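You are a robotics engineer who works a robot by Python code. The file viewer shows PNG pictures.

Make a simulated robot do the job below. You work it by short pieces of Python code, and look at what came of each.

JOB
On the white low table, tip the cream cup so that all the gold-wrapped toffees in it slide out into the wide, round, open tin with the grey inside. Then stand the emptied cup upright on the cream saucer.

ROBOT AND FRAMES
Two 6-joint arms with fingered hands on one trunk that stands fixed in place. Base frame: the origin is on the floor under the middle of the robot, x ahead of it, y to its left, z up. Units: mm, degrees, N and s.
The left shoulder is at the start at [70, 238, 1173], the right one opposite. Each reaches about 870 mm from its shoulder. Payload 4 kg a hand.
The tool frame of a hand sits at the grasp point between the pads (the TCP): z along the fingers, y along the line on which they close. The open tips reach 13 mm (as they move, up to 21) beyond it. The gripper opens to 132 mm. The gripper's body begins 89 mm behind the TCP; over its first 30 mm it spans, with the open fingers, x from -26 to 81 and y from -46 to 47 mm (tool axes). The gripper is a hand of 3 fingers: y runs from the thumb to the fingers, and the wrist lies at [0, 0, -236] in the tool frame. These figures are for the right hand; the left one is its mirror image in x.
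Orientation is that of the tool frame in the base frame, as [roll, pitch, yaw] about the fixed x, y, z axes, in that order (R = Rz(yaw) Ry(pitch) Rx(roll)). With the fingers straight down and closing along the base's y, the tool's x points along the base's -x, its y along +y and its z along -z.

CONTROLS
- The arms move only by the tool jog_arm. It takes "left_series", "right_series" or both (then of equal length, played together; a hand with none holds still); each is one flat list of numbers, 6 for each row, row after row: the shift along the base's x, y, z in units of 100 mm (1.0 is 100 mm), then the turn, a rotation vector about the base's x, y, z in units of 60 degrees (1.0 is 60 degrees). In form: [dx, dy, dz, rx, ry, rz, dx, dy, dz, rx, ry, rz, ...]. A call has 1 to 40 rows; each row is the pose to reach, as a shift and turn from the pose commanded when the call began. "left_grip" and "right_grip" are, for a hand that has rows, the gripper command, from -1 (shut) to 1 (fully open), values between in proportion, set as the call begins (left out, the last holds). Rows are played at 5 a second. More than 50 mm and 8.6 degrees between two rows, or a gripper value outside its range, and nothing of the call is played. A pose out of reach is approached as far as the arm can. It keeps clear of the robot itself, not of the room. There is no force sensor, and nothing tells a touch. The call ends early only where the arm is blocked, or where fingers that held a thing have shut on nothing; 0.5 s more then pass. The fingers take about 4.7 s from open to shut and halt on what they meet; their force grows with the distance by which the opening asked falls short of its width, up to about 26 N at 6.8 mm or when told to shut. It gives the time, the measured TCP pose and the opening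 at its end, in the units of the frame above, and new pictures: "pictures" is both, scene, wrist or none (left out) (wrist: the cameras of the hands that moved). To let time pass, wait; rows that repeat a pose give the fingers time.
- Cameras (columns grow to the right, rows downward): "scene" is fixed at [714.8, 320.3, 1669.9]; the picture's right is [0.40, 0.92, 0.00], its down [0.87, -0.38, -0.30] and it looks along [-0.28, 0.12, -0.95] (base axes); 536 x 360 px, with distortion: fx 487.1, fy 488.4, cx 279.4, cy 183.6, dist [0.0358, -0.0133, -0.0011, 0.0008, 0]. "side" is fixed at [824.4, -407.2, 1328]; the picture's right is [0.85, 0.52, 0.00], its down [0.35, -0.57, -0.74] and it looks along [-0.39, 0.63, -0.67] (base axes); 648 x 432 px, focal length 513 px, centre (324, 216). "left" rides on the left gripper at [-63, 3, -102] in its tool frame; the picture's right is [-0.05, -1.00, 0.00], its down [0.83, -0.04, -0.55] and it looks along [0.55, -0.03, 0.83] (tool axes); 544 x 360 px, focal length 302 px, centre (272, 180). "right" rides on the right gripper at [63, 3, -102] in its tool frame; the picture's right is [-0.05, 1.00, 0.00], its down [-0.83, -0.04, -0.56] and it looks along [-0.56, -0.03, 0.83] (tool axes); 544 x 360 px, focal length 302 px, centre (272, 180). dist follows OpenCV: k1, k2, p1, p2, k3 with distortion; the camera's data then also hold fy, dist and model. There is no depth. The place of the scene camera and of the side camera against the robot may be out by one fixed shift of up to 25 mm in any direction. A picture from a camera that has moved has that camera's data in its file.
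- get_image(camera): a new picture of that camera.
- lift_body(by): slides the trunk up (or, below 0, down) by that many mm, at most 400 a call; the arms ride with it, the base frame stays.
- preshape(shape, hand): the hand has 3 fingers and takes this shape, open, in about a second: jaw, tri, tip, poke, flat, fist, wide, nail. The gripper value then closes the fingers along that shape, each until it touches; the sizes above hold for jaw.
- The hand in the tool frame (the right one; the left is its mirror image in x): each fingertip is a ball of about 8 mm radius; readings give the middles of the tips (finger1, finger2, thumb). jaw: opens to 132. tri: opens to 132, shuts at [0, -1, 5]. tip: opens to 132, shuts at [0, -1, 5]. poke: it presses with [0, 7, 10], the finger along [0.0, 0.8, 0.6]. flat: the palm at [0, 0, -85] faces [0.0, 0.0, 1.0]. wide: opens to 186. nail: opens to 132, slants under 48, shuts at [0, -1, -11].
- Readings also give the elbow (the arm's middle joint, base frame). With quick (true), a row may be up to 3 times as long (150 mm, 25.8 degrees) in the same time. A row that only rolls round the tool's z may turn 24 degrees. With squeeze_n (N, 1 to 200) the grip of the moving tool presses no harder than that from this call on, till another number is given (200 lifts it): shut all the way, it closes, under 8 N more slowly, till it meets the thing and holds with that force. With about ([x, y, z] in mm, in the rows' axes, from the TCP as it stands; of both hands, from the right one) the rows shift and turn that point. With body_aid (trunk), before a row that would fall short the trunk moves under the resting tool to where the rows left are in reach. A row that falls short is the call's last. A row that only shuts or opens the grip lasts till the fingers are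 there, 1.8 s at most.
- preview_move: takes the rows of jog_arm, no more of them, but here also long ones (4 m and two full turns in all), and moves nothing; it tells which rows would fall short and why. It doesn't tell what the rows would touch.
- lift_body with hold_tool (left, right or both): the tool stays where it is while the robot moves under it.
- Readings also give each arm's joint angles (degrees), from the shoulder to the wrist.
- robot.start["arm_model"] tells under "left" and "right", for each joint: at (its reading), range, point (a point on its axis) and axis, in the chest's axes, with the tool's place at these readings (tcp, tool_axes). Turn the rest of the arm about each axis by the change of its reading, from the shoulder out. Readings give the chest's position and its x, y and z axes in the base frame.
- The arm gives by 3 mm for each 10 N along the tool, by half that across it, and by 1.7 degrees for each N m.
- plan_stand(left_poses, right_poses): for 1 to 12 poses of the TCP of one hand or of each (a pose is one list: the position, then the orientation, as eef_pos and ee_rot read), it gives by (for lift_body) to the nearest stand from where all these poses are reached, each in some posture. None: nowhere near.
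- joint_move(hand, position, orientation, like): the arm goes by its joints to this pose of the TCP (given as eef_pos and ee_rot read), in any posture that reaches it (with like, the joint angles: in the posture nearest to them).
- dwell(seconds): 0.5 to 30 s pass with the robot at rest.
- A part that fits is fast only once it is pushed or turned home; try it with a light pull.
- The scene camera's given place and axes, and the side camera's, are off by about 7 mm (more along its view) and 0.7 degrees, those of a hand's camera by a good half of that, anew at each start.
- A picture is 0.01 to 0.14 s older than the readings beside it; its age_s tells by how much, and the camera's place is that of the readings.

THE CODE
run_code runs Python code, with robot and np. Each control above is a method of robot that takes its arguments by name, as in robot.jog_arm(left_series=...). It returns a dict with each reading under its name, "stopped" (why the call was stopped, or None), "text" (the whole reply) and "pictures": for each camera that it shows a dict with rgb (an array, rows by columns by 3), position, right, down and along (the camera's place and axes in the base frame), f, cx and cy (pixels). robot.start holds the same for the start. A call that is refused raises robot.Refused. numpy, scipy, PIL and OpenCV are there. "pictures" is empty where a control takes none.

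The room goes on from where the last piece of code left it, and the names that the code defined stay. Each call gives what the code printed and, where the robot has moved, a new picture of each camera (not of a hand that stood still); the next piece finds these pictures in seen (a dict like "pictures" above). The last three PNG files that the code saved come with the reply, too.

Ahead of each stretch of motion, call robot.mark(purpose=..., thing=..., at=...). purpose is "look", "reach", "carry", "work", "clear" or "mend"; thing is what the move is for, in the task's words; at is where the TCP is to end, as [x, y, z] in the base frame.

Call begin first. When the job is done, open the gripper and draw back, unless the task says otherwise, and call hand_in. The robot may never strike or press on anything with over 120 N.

Request:
begin()

```text
The code runs in /workdir/runs/start0.
t: 0.0
left_eef_pos: [384.0, 405.4, 874.5]
left_ee_rot: [-179.9, -0.1, -180.0]
left_finger_gap: 131.8
left_shape: jaw
left_fingertips: [[-11.1, 73.1, 4.9], [12.5, 74.0, 5.7], [0.1, -74.0, 4.4]]
left_joint angles: [-0.4, 70.4, 0.0, 122.4, 73.0, -100.0, 120.8]
left_elbow: [97.6, 542.3, 1063.7]
right_eef_pos: [545.3, -236.8, 773.1]
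right_ee_rot: [-179.9, 0.0, -179.9]
right_finger_gap: 131.9
right_shape: jaw
right_fingertips: [[11.7, 73.7, 4.6], [-11.4, 73.6, 5.0], [-0.6, -75.1, 4.7]]
right_joint angles: [27.4, 0.0, 0.0, 87.9, 0.0, -115.3, -90.0]
right_elbow: [242.2, -236.6, 903.5]
trunk travel left (down, up): [-619.0, 321.0]
chest position: [2.8, -0.3, 1173.5]
chest axes: [[1.0, 0.0, -0.0022], [0.0, 1.0, -0.001], [0.0022, 0.001, 1.0]]
at 0 s; pictures: scene, right, left, side
```

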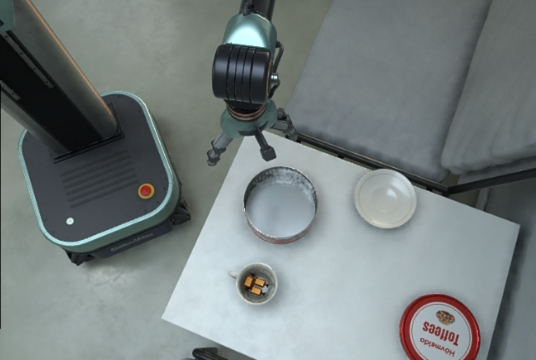

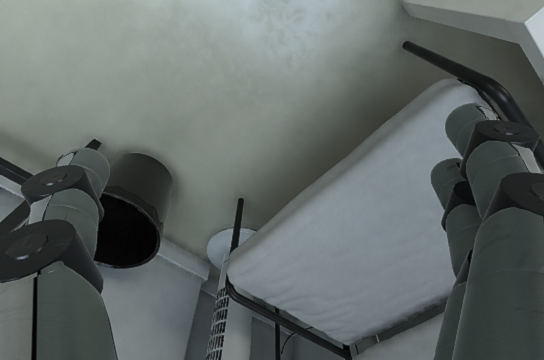

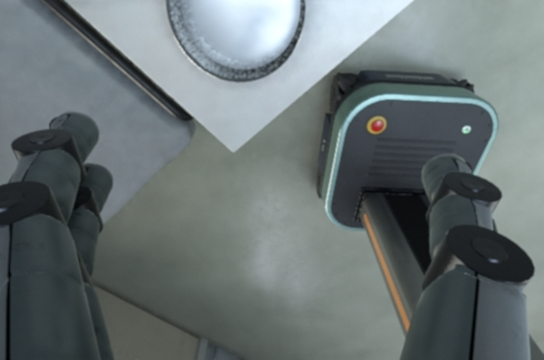

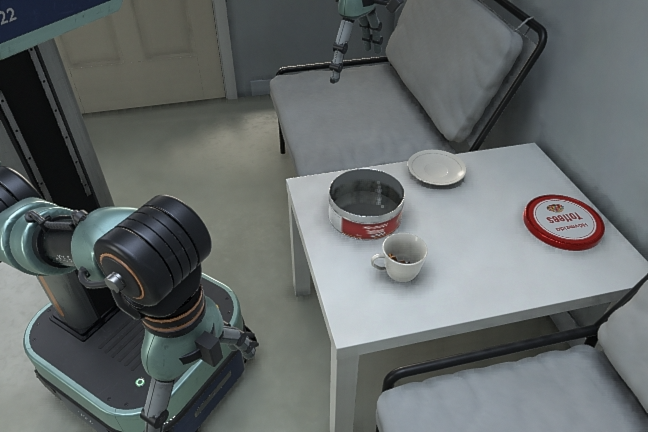

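```python
import numpy as np, cv2
from PIL import Image
S=robot.start
print(S.keys())
for k,v in S['pictures'].items():
    print(k,{a:(b if a!='rgb' else b.shape) for a,b in v.items()})
print(S['arm_model'])
def crop(p,box,s,name):
    im=Image.fromarray(p['rgb']).crop(box)
    im=im.resize((im.width*s,im.height*s),Image.BICUBIC); im.save(name)
crop(S['pictures']['scene'],(200,140,440,330),5,'a.png')
crop(S['pictures']['side'],(300,130,490,300),6,'b.png')
```

```text
dict_keys(['stopped', 'text', 't', 'left_eef_pos', 'left_ee_rot', 'left_finger_gap', 'left_shape', 'left_fingertips', 'left_joint angles', 'left_elbow', 'right_eef_pos', 'right_ee_rot', 'right_finger_gap', 'right_shape', 'right_fingertips', 'right_joint angles', 'right_elbow', 'trunk travel left (down, up)', 'chest position', 'chest axes', 'pictures', 'arm_model'])
scene {'position': array([ 714.8,  320.3, 1669.9]), 'right': array([0.3982, 0.9173, 0.    ]), 'down': array([ 0.8739, -0.3794, -0.3039]), 'along': array([-0.2787,  0.121 , -0.9527]), 'f': 487.1, 'cx': 279.4, 'cy': 183.6, 'fy': 488.4, 'dist': array([ 0.0358, -0.0133, -0.0011,  0.0008,  0.    ]), 'model': 'radial', 'age_s': 0.043, 'rgb': (360, 536, 3)}
right {'position': array([ 483.2, -233. ,  875.1]), 'right': array([ 5.150e-02,  9.986e-01, -7.000e-04]), 'down': array([ 0.8311, -0.0425,  0.5545]), 'along': array([ 0.5537, -0.0291, -0.8322]), 'f': 301.6, 'cx': 272.0, 'cy': 180.0, 'age_s': 0.038, 'rgb': (360, 544, 3)}
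left {'position': array([448.2, 408. , 974.6]), 'right': array([ 5.130e-02, -9.986e-01,  3.000e-04]), 'down': array([-0.83  , -0.0425,  0.5561]), 'along': array([-0.5553, -0.0287, -0.8311]), 'f': 301.6, 'cx': 272.0, 'cy': 180.0, 'age_s': 0.025, 'rgb': (360, 544, 3)}
side {'position': array([ 824.4, -407.2, 1328. ]), 'right': array([0.8512, 0.5248, 0.    ]), 'down': array([ 0.3521, -0.5711, -0.7416]), 'along': array([-0.3892,  0.6312, -0.6709]), 'f': 512.6, 'cx': 324.0, 'cy': 216.0, 'age_s': 0.054, 'rgb': (432, 648, 3)}
{'left': {'at': [-0.41, 70.4, 0.0, 122.42, 73.03, -99.96, 120.85], 'range': [[-66.0, 170.0], [-23.0, 147.0], [0.0, 0.0], [2.0, 144.0], [-164.0, 164.0], [-115.0, 115.0], [-172.0, 172.0]], 'point': [[67.4, 166.7, 0.8], [67.4, 236.5, 0.8], [67.2, 327.2, -31.3], [96.8, 538.6, -106.6], [198.1, 511.4, -97.4], [379.3, 403.0, -59.8], [379.5, 403.1, -114.8]], 'axis': [[0.0, -1.0, -0.001], [1.0, 0.0, -0.0049], [0.0, 0.0, 0.0], [-0.0046, -0.3345, -0.9424], [-0.845, 0.5052, -0.1752], [-0.5127, -0.8585, -0.0025], [-0.0033, -0.001, 1.0]], 'slides': [False, False, False, False, False, False, False], 'tcp': [380.1, 403.3, -296.2], 'tool_axes': [[-1.0, 0.0, -0.0033], [0.0, 1.0, 0.001], [0.0033, 0.001, -1.0]]}, 'right': {'at': [27.4, 0.0, 0.0, 87.94, 0.0, -115.27, -90.0], 'range': [[-66.0, 170.0], [-23.0, 147.0], [0.0, 0.0], [2.0, 144.0], [-164.0, 164.0], [-115.0, 115.0], [-172.0, 172.0]], 'point': [[67.4, -169.0, 0.4], [67.4, -238.8, 0.4], [111.8, -238.7, -84.9], [242.1, -238.6, -270.1], [346.1, -238.6, -253.7], [539.7, -238.7, -161.4], [539.9, -238.6, -216.4]], 'axis': [[0.0, -1.0, -0.001], [-0.8868, 0.0004, -0.4622], [0.0, 0.0, 0.0], [0.0, -1.0, -0.0009], [0.9028, -0.0004, 0.4301], [0.0, -1.0, -0.0009], [0.0035, 0.0009, -1.0]], 'slides': [False, False, False, False, False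, False, False], 'tcp': [540.5, -238.5, -397.7], 'tool_axes': [[-1.0, 0.0001, -0.0035], [0.0001, 1.0, 0.0009], [0.0035, 0.0009, -1.0]]}}
at 0 s; pictures: a.png, b.png
```

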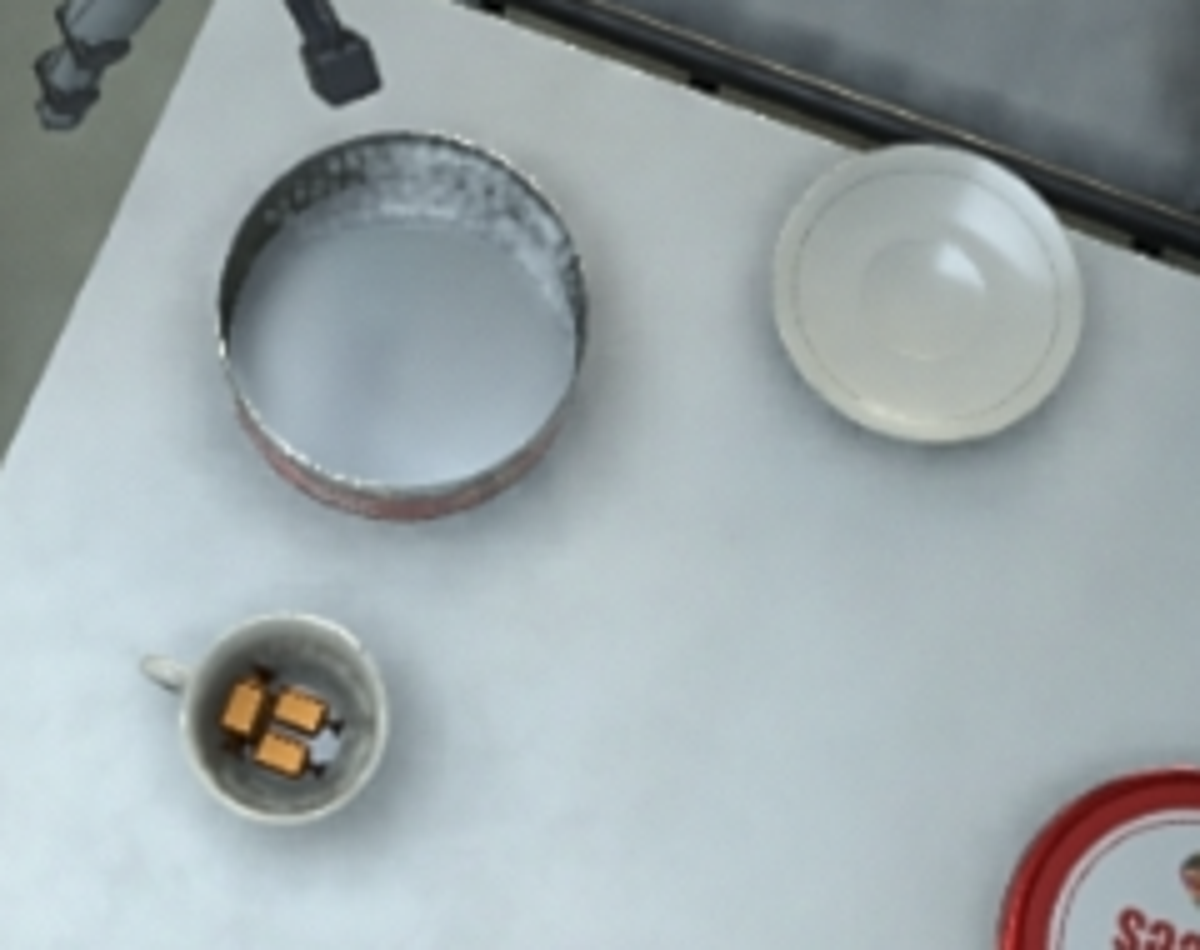

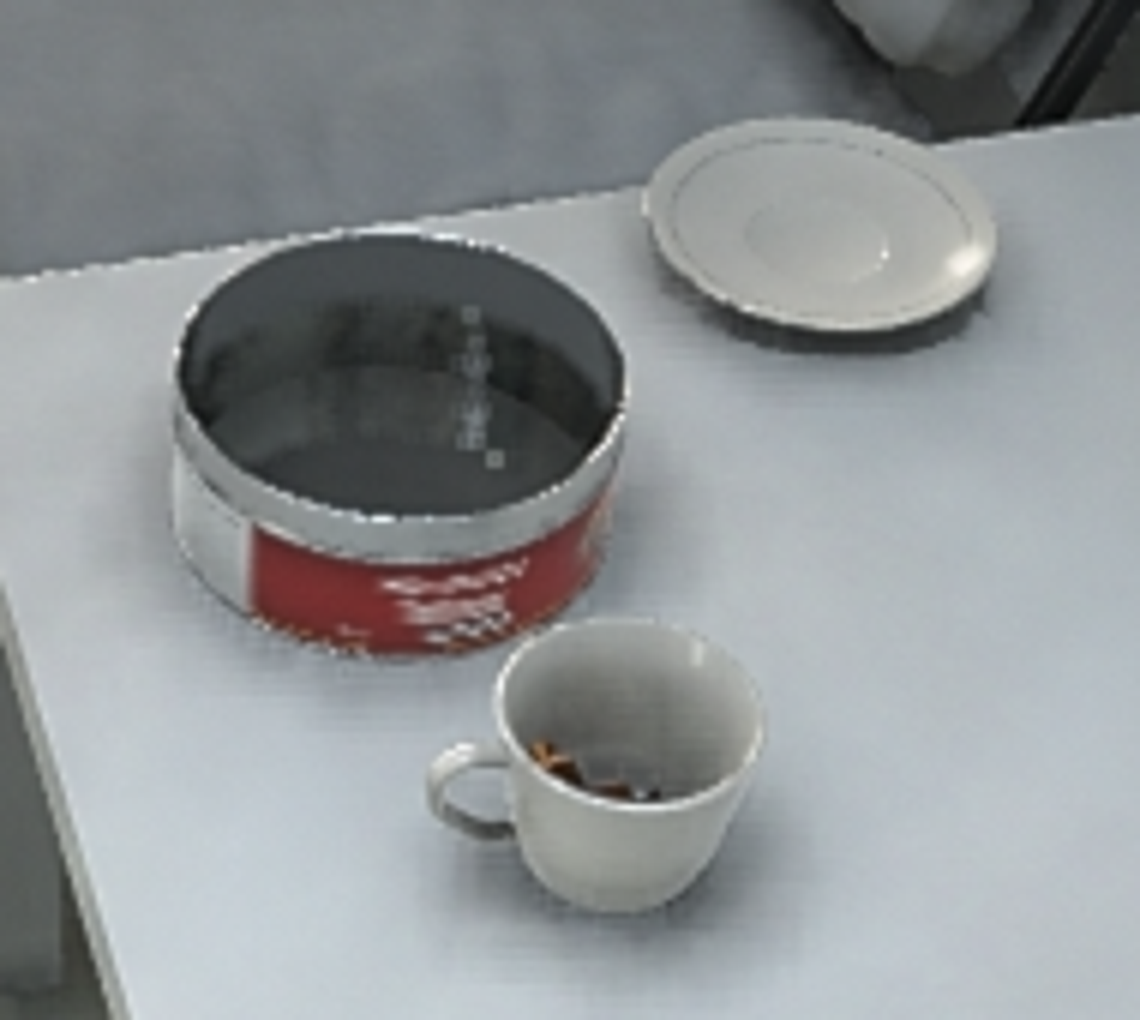

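```python
from scipy.optimize import least_squares
from scipy.spatial.transform import Rotation as Rot
def ray(c,u,v):
    if 'dist' in c:
        K=np.array([[c['f'],0,c['cx']],[0,c['fy'],c['cy']],[0,0,1.]])
        x,y=cv2.undistortPoints(np.array([[[u,v]]],float),K,np.array(c['dist']))[0,0]
    else:
        x=(u-c['cx'])/c['f']; y=(v-c['cy'])/c['f']
    d=c['along']+x*c['right']+y*c['down']
    return d/np.linalg.norm(d)
def proj(c,P):
    P=np.atleast_2d(P)-c['position']
    X=np.stack([P@c['right'],P@c['down'],P@c['along']],1)
    if 'dist' in c:
        K=np.array([[c['f'],0,c['cx']],[0,c['fy'],c['cy']],[0,0,1.]])
        return cv2.projectPoints(X,np.zeros(3),np.zeros(3),K,np.array(c['dist']))[0][:,0]
    return np.stack([c['cx']+c['f']*X[:,0]/X[:,2],c['cy']+c['f']*X[:,1]/X[:,2]],1)
def tri(obs):
    A=np.zeros((3,3));b=np.zeros(3)
    for c,u,v in obs:
        d=ray(c,u,v);M=np.eye(3)-np.outer(d,d);A+=M;b+=M@c['position']
    p=np.linalg.solve(A,b)
    return p,[np.linalg.norm(np.cross(ray(c,u,v),p-c['position'])) for c,u,v in obs]
def onz(c,u,v,z):
    d=ray(c,u,v);return c['position']+d*(z-c['position'][2])/d[2]
def avg(cam,n=6):
    ims=[robot.get_image(camera=cam)['pictures'][cam] for _ in range(n)]
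    c=dict(ims[-1]); c['rgb']=np.mean([i['rgb'] for i in ims],0).round().astype(np.uint8); return c
sc=avg('scene');sd=avg('side');lf=avg('left')
crop(sc,(220,250,290,315),14,'a.png')
crop(sd,(362,225,435,290),14,'b.png')
crop(lf,(130,0,430,180),4,'c.png')
print(tri([(sc,162,318),(sd,337,348)]))
print(tri([(sc,520,225),(sd,535,143)]))
print(tri([(lf,233.5,152),(sd,286,179)]))
print(tri([(sc,257,283.5),(sd,405,249)]))
print(tri([(sc,280.5,202.5),(sd,367,192.5)]))
print(tri([(sc,385.5,198.5),(sd,436.5,167.5)]))
```

```text
(array([555.39387514,  84.74119425, 476.73738626]), [np.float64(4.477926428956209), np.float64(4.477926428956017)])
(array([697.71109461, 967.31317071, 491.93860851]), [np.float64(4.996097733662707), np.float64(4.99609773366294)])
(array([170.48108231, 465.2958849 , 476.79868442]), [np.float64(3.894193493317235), np.float64(3.8941934933172546)])
(array([580.11808925, 320.68040658, 556.30515552]), [np.float64(4.840659264846033), np.float64(4.8406592648460025)])
(array([426.21580078, 444.00616353, 555.24290176]), [np.float64(6.634976964240324), np.float64(6.6349769642401615)])
(array([507.14267482, 694.0197595 , 501.90761508]), [np.float64(6.789761063704706), np.float64(6.789761063704985)])
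at 0 s; pictures: a.png, b.png, c.png
```

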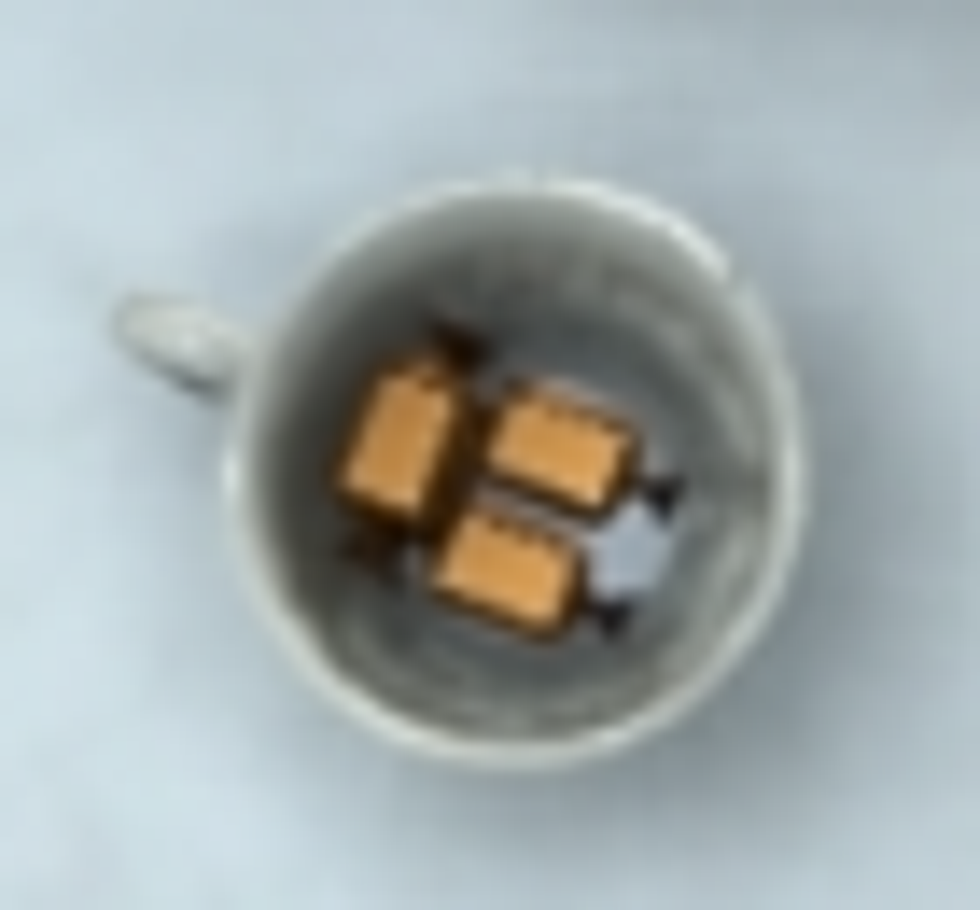

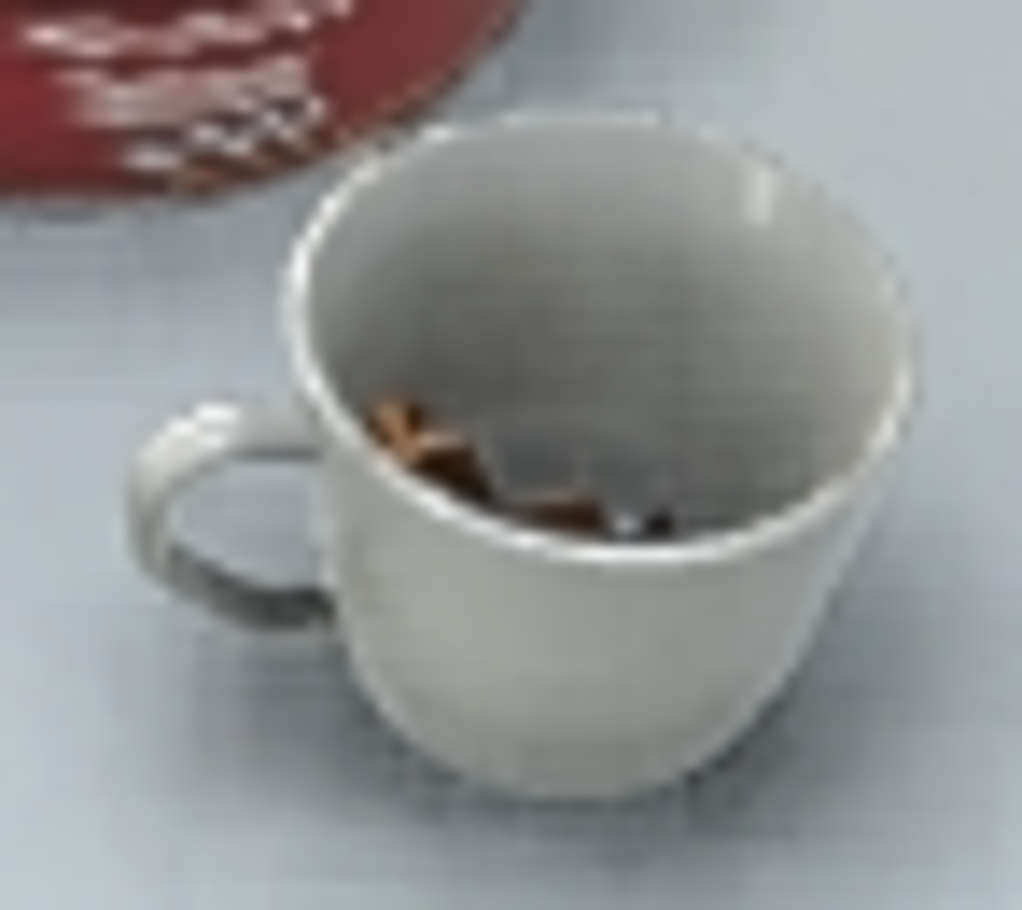

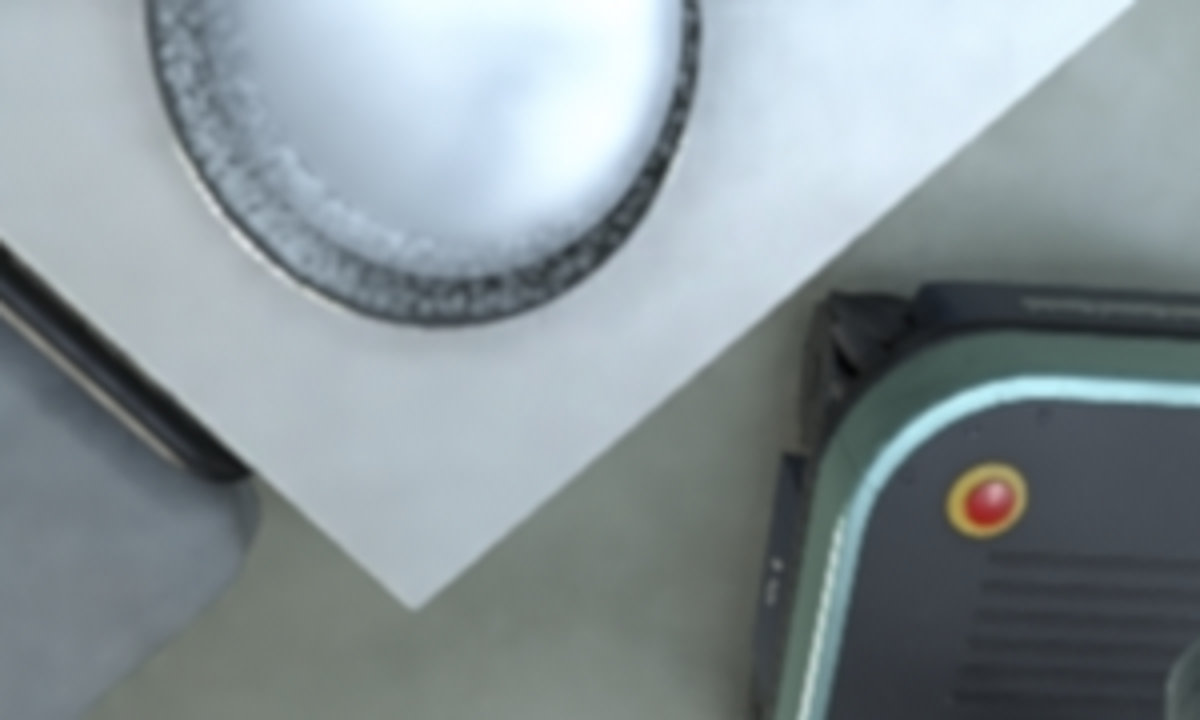

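```python
from PIL import ImageDraw
def RM(e): return Rot.from_euler('xyz',e,degrees=True).as_matrix()
def tips(r,h): return np.array(r[h+'_eef_pos'])+np.array(r[h+'_fingertips'])@RM(r[h+'_ee_rot']).T
def over(c,box,s,name,pts=(),lines=(),gamma=1):
    rgb=(255*(c['rgb']/255.)**gamma).astype(np.uint8)
    im=Image.fromarray(rgb).crop(box); im=im.resize((im.width*s,im.height*s),Image.BICUBIC)
    d=ImageDraw.Draw(im)
    f=lambda uv:((uv[0]+.5-box[0])*s,(uv[1]+.5-box[1])*s)
    for P in pts:
        x,y=f(proj(c,P)[0]); d.ellipse([x-3,y-3,x+3,y+3],outline='red')
    for L in lines:
        d.line([f(u) for u in proj(c,L)],fill='lime')
    im.save(name)
tl=tips(S,'left');tr=tips(S,'right');print(tl,tr)
over(sc,(195,90,315,180),10,'a.png',list(tl)+[lf['position']],gamma=.7)
over(sd,(315,0,405,95),10,'b.png',tl,gamma=.7)
over(sd,(120,310,280,432),7,'c.png',list(tr)+[S['pictures']['right']['position']],gamma=.7)
```

```text
[[395.09120832 478.49133655 869.45305847]
 [371.48984527 479.38993892 868.69267987]
 [383.89254614 331.39243326 870.22934204]] [[ 533.47140133 -163.12867334  768.37137631]
 [ 556.5715419  -163.18905408  767.97155145]
 [ 546.03108736 -311.90692707  768.53108132]]
at 0 s; pictures: a.png, b.png, c.png
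```

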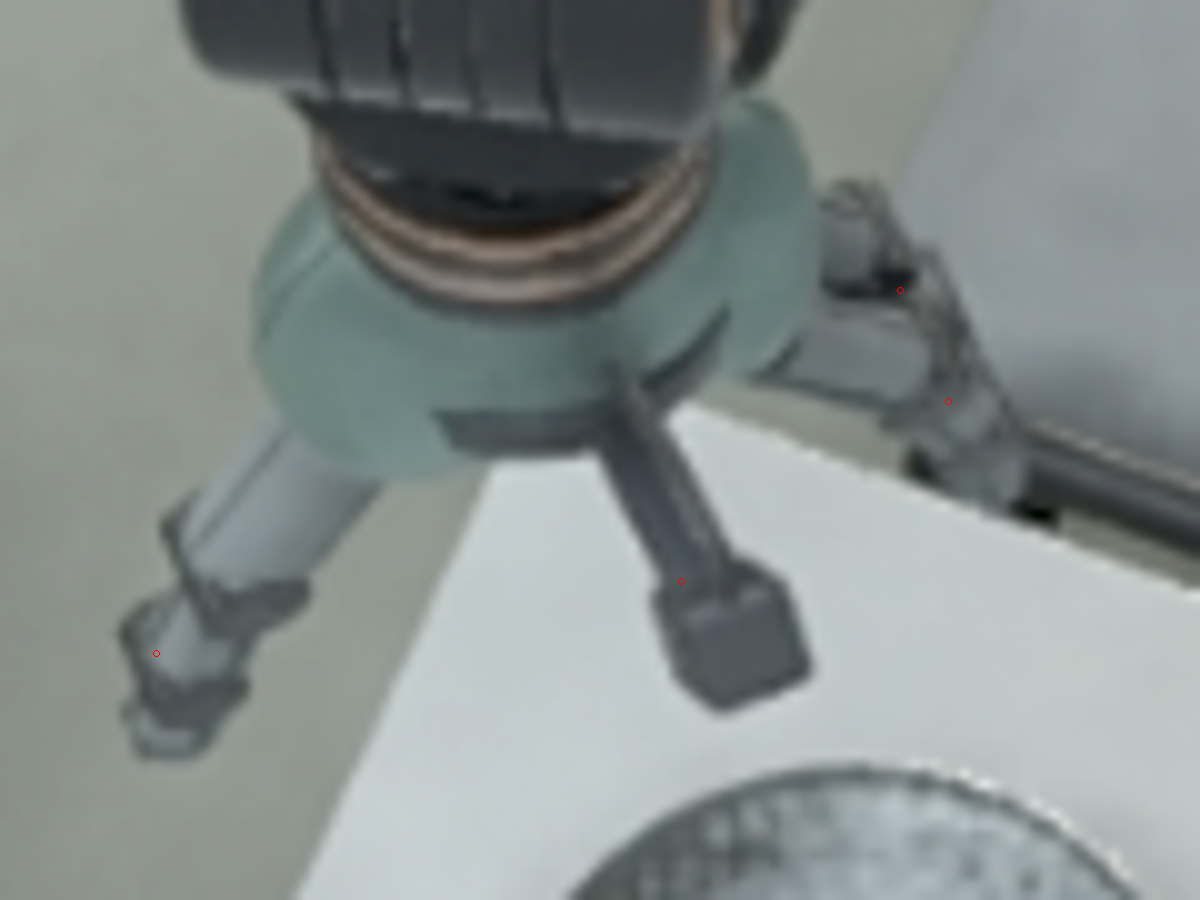

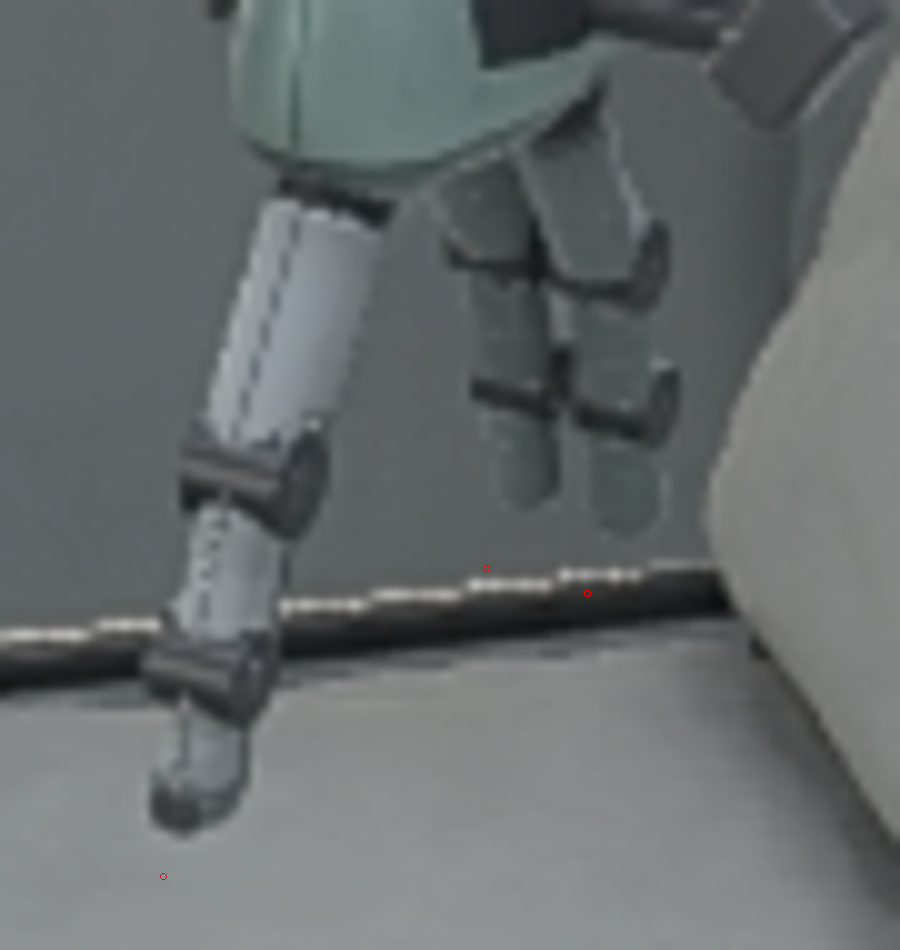

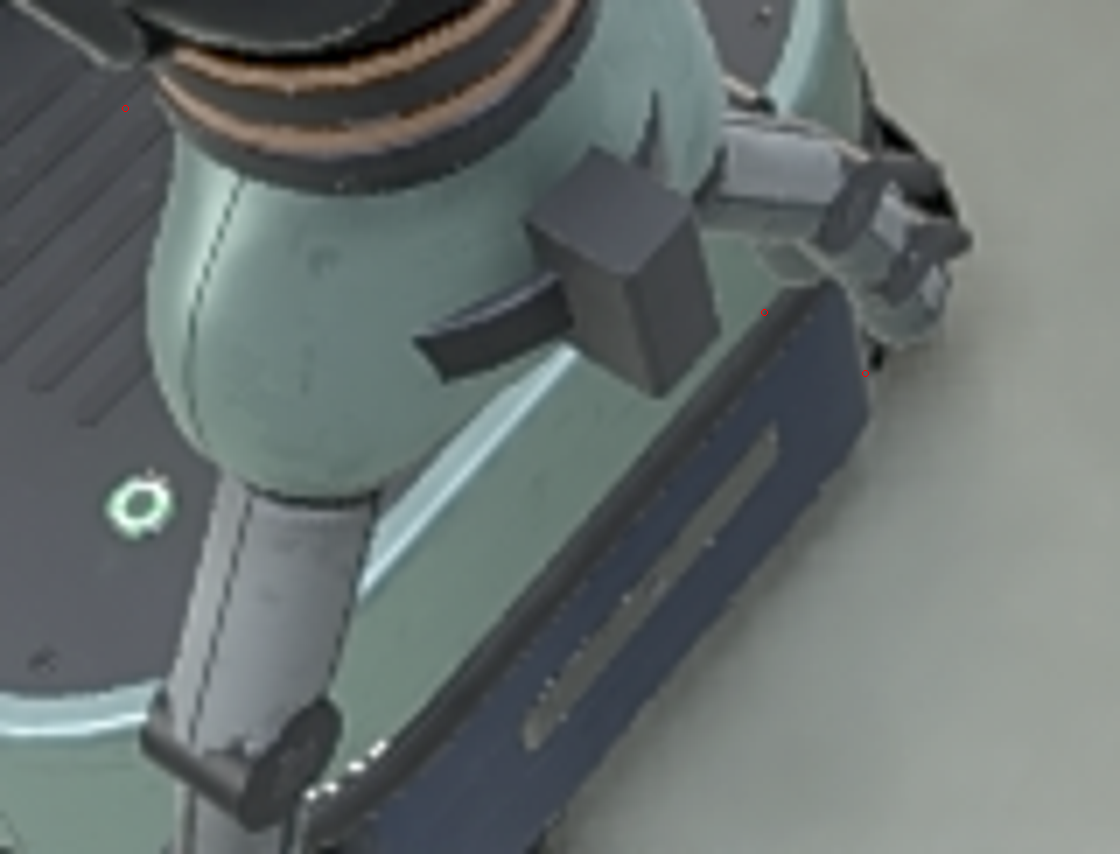

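```python
def over(c,box,s,name,pts=(),lines=(),gamma=1):
    rgb=(255*(c['rgb']/255.)**gamma).astype(np.uint8)
    im=Image.fromarray(rgb).crop(box); im=im.resize((im.width*s,im.height*s),Image.BICUBIC)
    d=ImageDraw.Draw(im)
    f=lambda uv:((uv[0]-box[0])*s,(uv[1]-box[1])*s)
    for P in pts:
        x,y=f(proj(c,P)[0]); d.ellipse([x-3,y-3,x+3,y+3],outline='red')
    for L in lines:
        d.line([f(u) for u in proj(c,L)],fill='lime')
    im.save(name)
def sheet(items,name,h=12,s=12,cols=4):
    W=2*h*s; rows=(len(items)+cols-1)//cols
    out=Image.new('RGB',(cols*(W+12),rows*(W+12)),'white')
    for i,(c,u,v) in enumerate(items):
        u0,v0=int(round(u)),int(round(v))
        im=Image.fromarray(c['rgb']).crop((u0-h,v0-h,u0+h,v0+h)).resize((W,W),Image.BICUBIC)
        d=ImageDraw.Draw(im);x=(u-u0+h)*s;y=(v-v0+h)*s
        d.line([x-8,y,x+8,y],fill='red');d.line([x,y-8,x,y+8],fill='red');d.text((2,2),f'{u},{v}',fill='yellow')
        out.paste(im,((i%cols)*(W+12),(i//cols)*(W+12)))
    out.save(name)
sheet([(sc,162,318),(sd,337,348),(sc,520,225),(sd,535,143),(lf,233.5,152.5),(sd,286,179),(sc,70,221),(sd,140,382),(lf,466,130),(sc,146,191),(lf,377,125),(sd,334.5,78.8)],'a.png')
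```

```text
at 0 s; pictures: a.png
```

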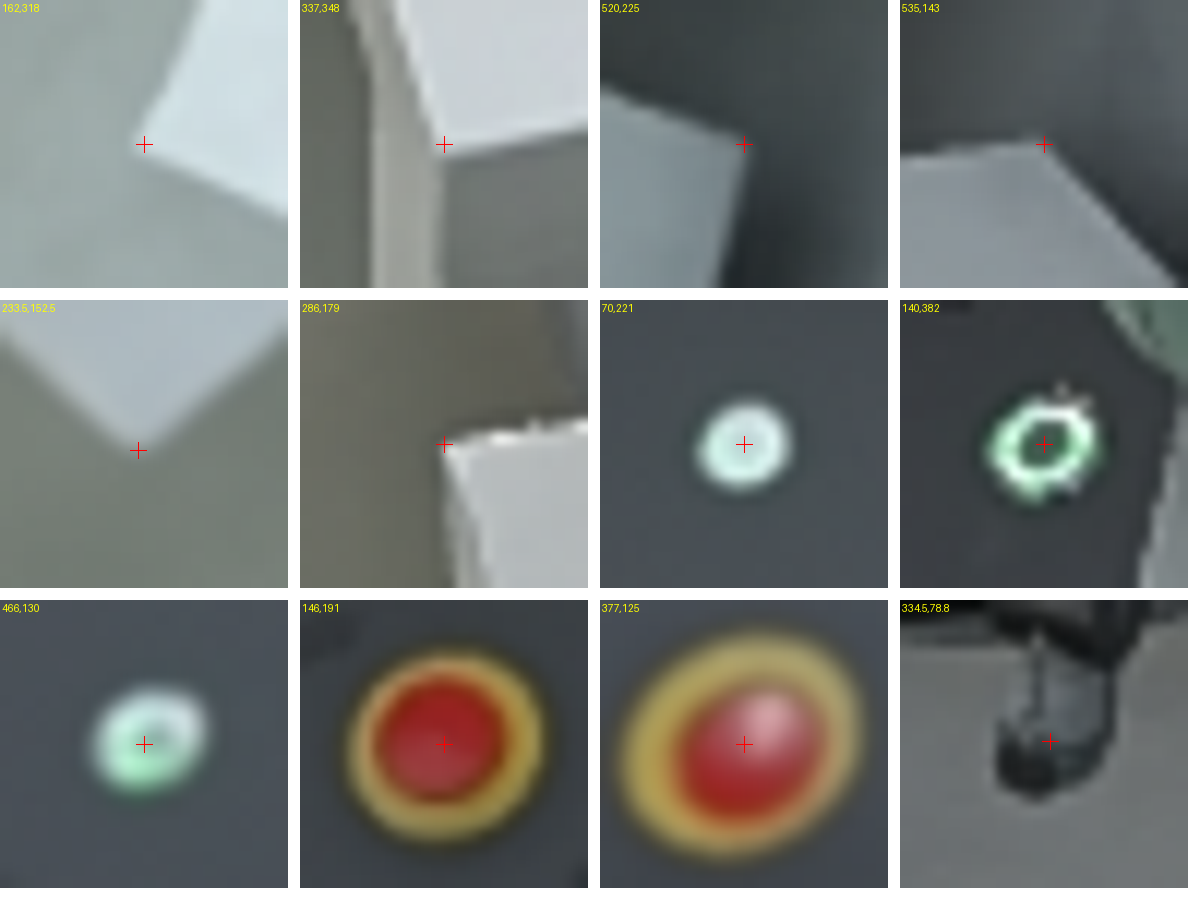

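```python
def cv(o,s,l): return np.array(o)+np.array(l,float)/s
def adj(c,dp,dr):
    c=dict(c);R=Rot.from_rotvec(np.radians(dr)).as_matrix()
    c['position']=c['position']+dp
    for k in('right','down','along'): c[k]=R@c[k]
    return c
rims={'tin':{'sc':cv((200,140),5,[(400,130),(218,320),(588,310),(400,490),(530,180),(290,455)]),
 'sd':cv((300,130),6,[(400,230),(176,365),(628,385),(400,520),(250,480),(560,480)]),
 'lf':cv((130,0),4,[(147,0),(165,110),(215,205),(300,285),(440,328),(560,295),(650,205),(695,90),(700,10)])},
 'cup':{'sc':cv((220,250),14,[(520,185),(235,470),(795,470),(515,755),(690,235),(320,275),(320,680),(715,675)]),
 'sd':cv((362,225),14,[(580,118),(293,300),(905,370),(640,555),(440,135),(330,200),(400,480),(520,540),(800,510),(800,185)])},
 'sau':{'sc':cv((200,140),5,[(925,143),(772,290),(1084,305),(930,443)]),'sd':cv((300,130),6,[(800,117),(642,205),(997,240),(850,332)])}}
lm={'c1':{'sc':(160.8,318.5),'sd':(336.8,349.2)},'c2':{'sc':(520.6,225),'sd':(535,142.6)},'c3':{'lf':(233.5,153.3),'sd':(286,179)},
'led':{'sc':(70,221.2),'sd':(140,382.3),'lf':(466.4,129.7)},'es':{'sc':(146.2,191.1),'lf':(376.7,125)}}
known=[('sd',tl[2],(334.5,78.8)),('sd',tl[0],(377.5,50)),('sd',tl[1],(367.7,47.8)),('sd',tr[1],(248.6,352.9)),('sc',tl[2],(211.8,161.5)),('sc',tl[0],(293.5,136.5))]
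def cams(x): return {'sc':adj(sc,x[0:3]+x[3:6],x[6:9]),'sd':adj(sd,x[0:3]+x[9:12],x[12:15]),'lf':adj(lf,x[15:18],x[18:21])}
def res(x,so=12):
    C=cams(x);r=[x[0:3]/12,x[3:6]/so,x[6:9]/.5,x[9:12]/so,x[12:15]/.5,x[15:18]/2.5,x[18:21]/.3]
    L=x[21:36].reshape(5,3)
    for P,(k,o) in zip(L,lm.items()):
        for cn,uv in o.items(): r.append((proj(C[cn],P)[0]-uv)/.4)
    r.append([(L[0,2]-L[1,2])/.5,(L[0,2]-L[2,2])/.5])
    a=L[0]-L[2];b=L[1]-L[2];r.append([a@b/np.linalg.norm(a)/np.linalg.norm(b)/.002])
    for cn,P,uv in known: r.append((proj(C[cn],P)[0]-uv)/.7)
    for q,(k,o) in zip(x[36:].reshape(3,4),rims.items()):
        for cn,U in o.items():
            r.append([(np.linalg.norm(onz(C[cn],u,v,q[2])[:2]-q[:2])-q[3])/1.2 for u,v in U])
    return np.concatenate(r)
x0=np.r_[np.zeros(21),555,85,480,697,967,480,170,465,480,140,-110,300,140,110,300,426,444,555,90,580,320,556,47,507,694,502,80]
np.set_printoptions(precision=1,suppress=True)
for so in (5,12):
    s=least_squares(res,x0,args=(so,));x=s.x
    print(so,s.cost,x[:21]);print(x[21:36].reshape(5,3));print(x[36:].reshape(3,4))
print(np.sqrt(np.diag(np.linalg.inv(s.jac.T@s.jac)))[21:])
C=cams(x);X=x.copy()
def circ(c,r,n=60):
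    t=np.linspace(0,2*np.pi,n);return np.array(c)+r*np.stack([np.cos(t),np.sin(t),0*t],1)
Q=x[36:].reshape(3,4);zt=x[23]
ls=[circ(q[:3],q[3]) for q in Q]+[circ([*Q[0,:2],zt],Q[0,3]),circ([*Q[1,:2],zt],28)]
over(C['sc'],(200,140,440,330),5,'a.png',lines=ls);over(C['sd'],(300,130,490,300),6,'b.png',lines=ls)
```

```text
5 16.144545689854066 [-5.6 -2.6 -2.7 -2.5  1.9  4.1  0.2  0.3  0.4  1.5 -2.4 -4.6 -0.4 -0.2
  0.1 -1.8 -1.1  1.3 -0.  -0.   0. ]
[[ 544.2   79.4  446.9]
 [ 684.6 1000.1  446.9]
 [ 153.6  468.   447. ]
 [ 143.7 -118.9  246.3]
 [ 144.7  119.3  247.6]]
[[407.1 451.6 525.5  90.5]
 [567.3 324.1 527.6  46.4]
 [489.1 710.5 465.6  80.4]]
12 14.978949049408422 [-4.5 -1.8 -2.2 -4.7  1.8  4.2  0.1  0.2  0.4  0.2 -3.6 -6.3 -0.4 -0.2
  0.1 -1.6 -1.   1.7 -0.1 -0.   0.1]
[[ 544.5   79.1  448.1]
 [ 685.   999.   448. ]
 [ 154.4  467.4  448.1]
 [ 144.9 -118.8  248.3]
 [ 145.6  119.   249. ]]
[[407.4 451.3 526.1  90.4]
 [567.4 323.7 528.1  46.3]
 [489.6 709.8 466.7  80.3]]
[1.7 1.7 3.1 2.4 4.8 3.1 2.6 2.7 3.1 3.4 2.5 5.2 4.4 3.3 8.6 1.6 1.9 2.1
 0.4 1.5 1.6 2.  0.3 2.  3.3 3.1 0.5]
at 0 s; pictures: a.png, b.png
```

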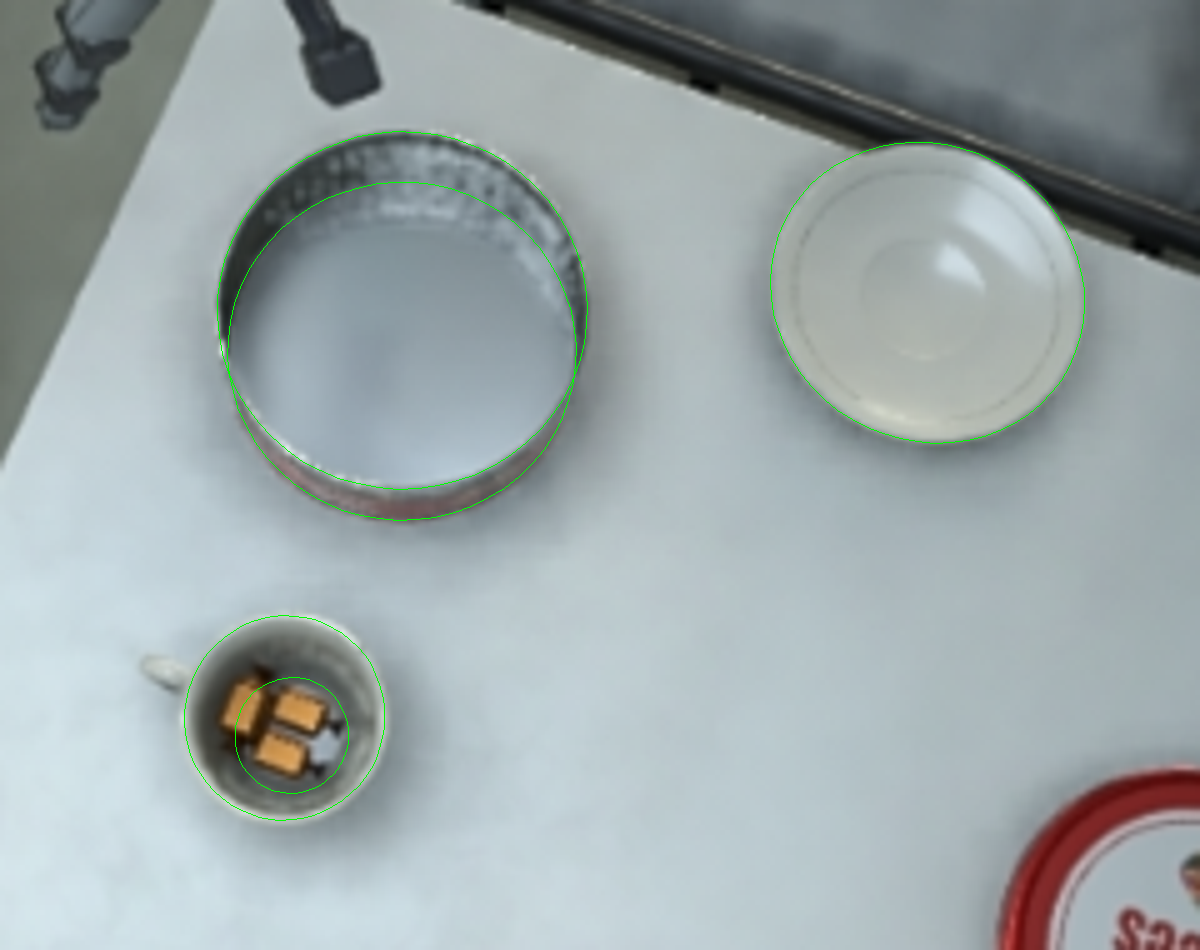

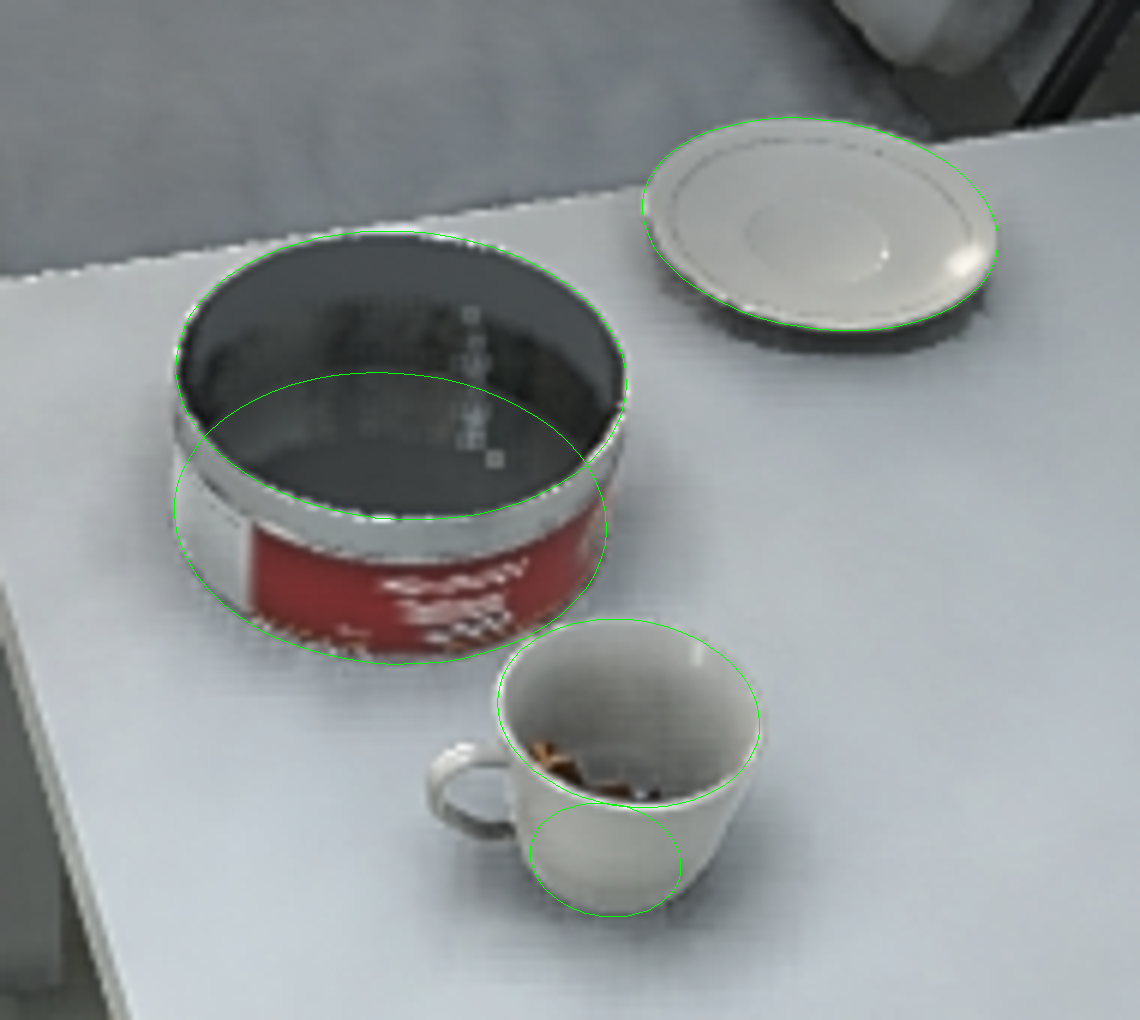

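```python
cup=Q[1,:3].copy();tin=Q[0,:3].copy();sau=Q[2,:3].copy()
ht=onz(C['sc'],*cv((220,250),14,(112,312)),505);print('handle tip',ht,np.degrees(np.arctan2(*(ht-cup)[1::-1])),np.linalg.norm((ht-cup)[:2]))
ha=np.arctan2(*(ht-cup)[1::-1]);hd=np.array([np.cos(ha),np.sin(ha),0]);hn=np.cross(hd,[0,0,1])
for uv in cv((362,225),14,[(300,425),(215,408),(150,445),(125,510),(150,580),(250,625),(330,615)]):
    d=ray(C['sd'],*uv);p=C['sd']['position']+d*((cup-C['sd']['position'])@hn)/(d@hn);print(round((p-cup)@hd),round(p[2]))
print('chair',onz(C['sd'],380,400,400),onz(C['sd'],385,380,350),onz(S['pictures']['right'],230,260,400),onz(S['pictures']['right'],450,82,400))
prof=[(528,47.5),(510,44),(495,41.5),(480,39),(465,35),(450,27)]
over(C['sd'],(362,225,435,290),14,'b.png',lines=[circ([*cup[:2],z],r) for z,r in prof])
AM=S['arm_model']['left']
def fk(q,dz=0):
    R=np.eye(3);t=np.zeros(3);pts=[]
    for i in range(7):
        p=np.array(AM['point'][i]);pts.append(R@p+t)
        a=np.array(AM['axis'][i])
        if not a.any(): continue
        Ri=Rot.from_rotvec(a/np.linalg.norm(a)*np.radians(q[i]-AM['at'][i])).as_matrix()
        t=R@(p-Ri@p)+t;R=R@Ri
    o=np.array(S['chest position'])+[0,0,dz]
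    return R@np.array(AM['tcp'])+t+o,R@np.array(AM['tool_axes']).T,np.array(pts)+o
def ik(P,R,q0,dz=0):
    idx=[0,1,3,4,5,6]
    def f(v):
        q=np.zeros(7);q[idx]=v;p,r,_=fk(q,dz)
        return np.r_[p-P,300*Rot.from_matrix(r@R.T).as_rotvec()]
    s=least_squares(f,np.array(q0,float)[idx],method='lm');q=np.zeros(7);q[idx]=s.x
    return q,np.sqrt(2*s.cost)
def hand(az,pit):
    a,p=np.radians([az,pit]);z=np.array([np.cos(a)*np.cos(p),np.sin(a)*np.cos(p),-np.sin(p)]);y=np.array([-np.sin(a),np.cos(a),0])
    return np.stack([np.cross(y,z),y,z],1)
def hv(az): return np.array([np.cos(np.radians(az)),np.sin(np.radians(az)),0])
def RV(ax,deg): return Rot.from_rotvec(np.array(ax,float)*np.radians(deg)).as_matrix()
def slerp(R0,R1,t): return Rot.from_rotvec(t*Rot.from_matrix(R1@R0.T).as_rotvec()).as_matrix()@R0
for dz in(-150,-220,-300):
    print('dz',dz)
    q=np.array(S['left_joint angles']);P0=np.array(S['left_eef_pos'])+[0,0,dz];R0=RM(S['left_ee_rot'])
    Rg=hand(45,20);G=np.r_[cup[:2],497]
    keys=[('pre',G-100*Rg[:,2],Rg),('g',G,Rg),('up',G+[0,0,110],Rg),('p60',tin-70*hv(135)+[0,0,85],RV(hv(45),-60)@Rg),('p125',tin-45*hv(135)+[0,0,85],RV(hv(45),-125)@Rg),('back',tin-45*hv(135)+[0,0,85],Rg),('ov',np.r_[sau[:2],600],hand(80,20)),('sau',np.r_[sau[:2],503],hand(90,20))]
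    for n,P,R in keys:
        m=999
        for t in np.linspace(0,1,8)[1:]:
            q,e=ik(P0+(P-P0)*t,slerp(R0,R,t),q,dz);m=min(m,abs(q[5]))
        pts=fk(q,dz)[2];print(n,q,round(e,1),'minw',round(m),'el',pts[3],'wr',pts[5]);P0,R0=P,R
```

```text
handle tip [513.9 270.3 505. ] -135.0241122261002 75.6535222356828
47 518
61 525
71 519
74 506
69 488
51 473
38 472
chair [657.1  53.7 400. ] [636.9 123.9 350. ] [1015.1 -357.4  400. ] [630.5  36.3 400. ]
dz -150
pre [-10.  -20.8   0.   83.9 -98.4 -45.1 182.4] 0.0 minw 43 el [ 48.3 122.6 723.8] wr [343.9 100.2 612. ]
g [  4.1  -8.5   0.   66.2 -89.5 -45.6 187.9] 0.0 minw 45 el [123.4 189.3 710.2] wr [410.3 166.6 577.8]
up [ -1.2 -12.    0.   92.4 -73.4 -48.5 159.3] 0.0 minw 46 el [ 94.3 170.1 710.1] wr [410.4 166.6 687.8]
p60 [-29.   13.5   0.  109.  -75.9 -31.4 245.3] 0.0 minw 31 el [-54.3 311.5 737.1] wr [250.3 294.2 651.5]
p125 [ -25.3   11.9    0.    89.5 -127.9  -46.1  357. ] 0.0 minw 31 el [-36.3 302.3 727.7] wr [235.3 309.2 564.7]
back [-24.3   6.8   0.  114.4 -57.6 -50.9 162.8] 0.0 minw 32 el [-33.  274.5 721.7] wr [282.2 262.3 691.9]
ov [ 12.2  31.4   0.   63.4 -41.5 -64.3 182.3] 0.0 minw 57 el [158.  403.4 763.5] wr [451.  491.  680.8]
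sau [ 37.5  22.9   0.   10.7 -66.9 -53.9 211.7] 16.3 minw 54 el [274.5 361.  808.9] wr [475.4 483.8 597. ]
dz -220
pre [-13.7 -26.9   0.   98.9 -92.4 -42.3 165.7] 0.0 minw 42 el [ 32.4  91.4 669.2] wr [343.9 100.2 612. ]
g [ -0.2 -10.5   0.   84.2 -78.5 -46.9 168.9] 0.0 minw 44 el [ 99.7 177.9 639. ] wr [410.4 166.6 577.8]
up [ -0.7 -14.9   0.  104.3 -66.7 -52.4 144.1] 0.0 minw 47 el [ 96.8 154.2 644.1] wr [410.4 166.6 687.8]
p60 [-31.4  19.3   0.  122.8 -57.8 -38.9 229.1] 0.0 minw 39 el [-61.5 342.2 680.3] wr [250.3 294.2 651.5]
p125 [ -30.9   16.2    0.   106.3 -112.6  -42.   341.4] 0.0 minw 35 el [-61.5 325.7 674.5] wr [235.3 309.2 564.7]
back [-24.1   9.6   0.  126.8 -48.7 -59.6 151.5] 0.0 minw 37 el [-31.1 289.9 653.4] wr [282.2 262.3 691.9]
ov [  9.2  37.5   0.   77.5 -32.3 -73.3 174.5] 0.0 minw 67 el [141.  431.5 708.3] wr [451.  491.  680.8]
sau [ 24.8  26.1   0.   43.1 -50.7 -66.  191.2] 0.0 minw 66 el [218.8 377.4 706. ] wr [489.6 487.7 583.8]
dz -300
pre [-15.3 -36.9   0.  112.6 -87.3 -38.8 146.8] 0.0 minw 39 el [ 32.2  44.  618.8] wr [343.9 100.2 612. ]
g [ -1.3 -13.6   0.   99.5 -69.3 -50.6 150.4] 0.0 minw 42 el [ 94.  161.3 562.1] wr [410.4 166.6 577.8]
up [  3.1 -18.8   0.  114.6 -61.9 -58.3 128.7] 0.0 minw 52 el [117.  133.3 572.8] wr [410.4 166.6 687.8]
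p60 [-31.3  30.7   0.  136.3 -43.2 -53.1 221. ] 0.0 minw 53 el [-47.  400.1 623.1] wr [250.3 294.2 651.5]
p125 [-34.8  24.4   0.  122.5 -91.4 -44.  322.1] 0.0 minw 43 el [-71.4 368.6 617.3] wr [235.3 309.2 564.7]
back [-19.8  14.5   0.  138.6 -40.3 -73.  141.3] 0.0 minw 45 el [ -6.  316.8 572. ] wr [282.2 262.3 692. ]
ov [  9.2  45.2   0.   88.5 -23.3 -82.6 168.4] 0.0 minw 81 el [136.3 463.9 656.5] wr [451.  491.  680.8]
sau [ 18.7  31.5   0.   64.9 -40.4 -77.  178.3] 0.0 minw 77 el [186.9 403.7 625.3] wr [489.6 487.7 583.8]
at 0 s; pictures: b.png
```

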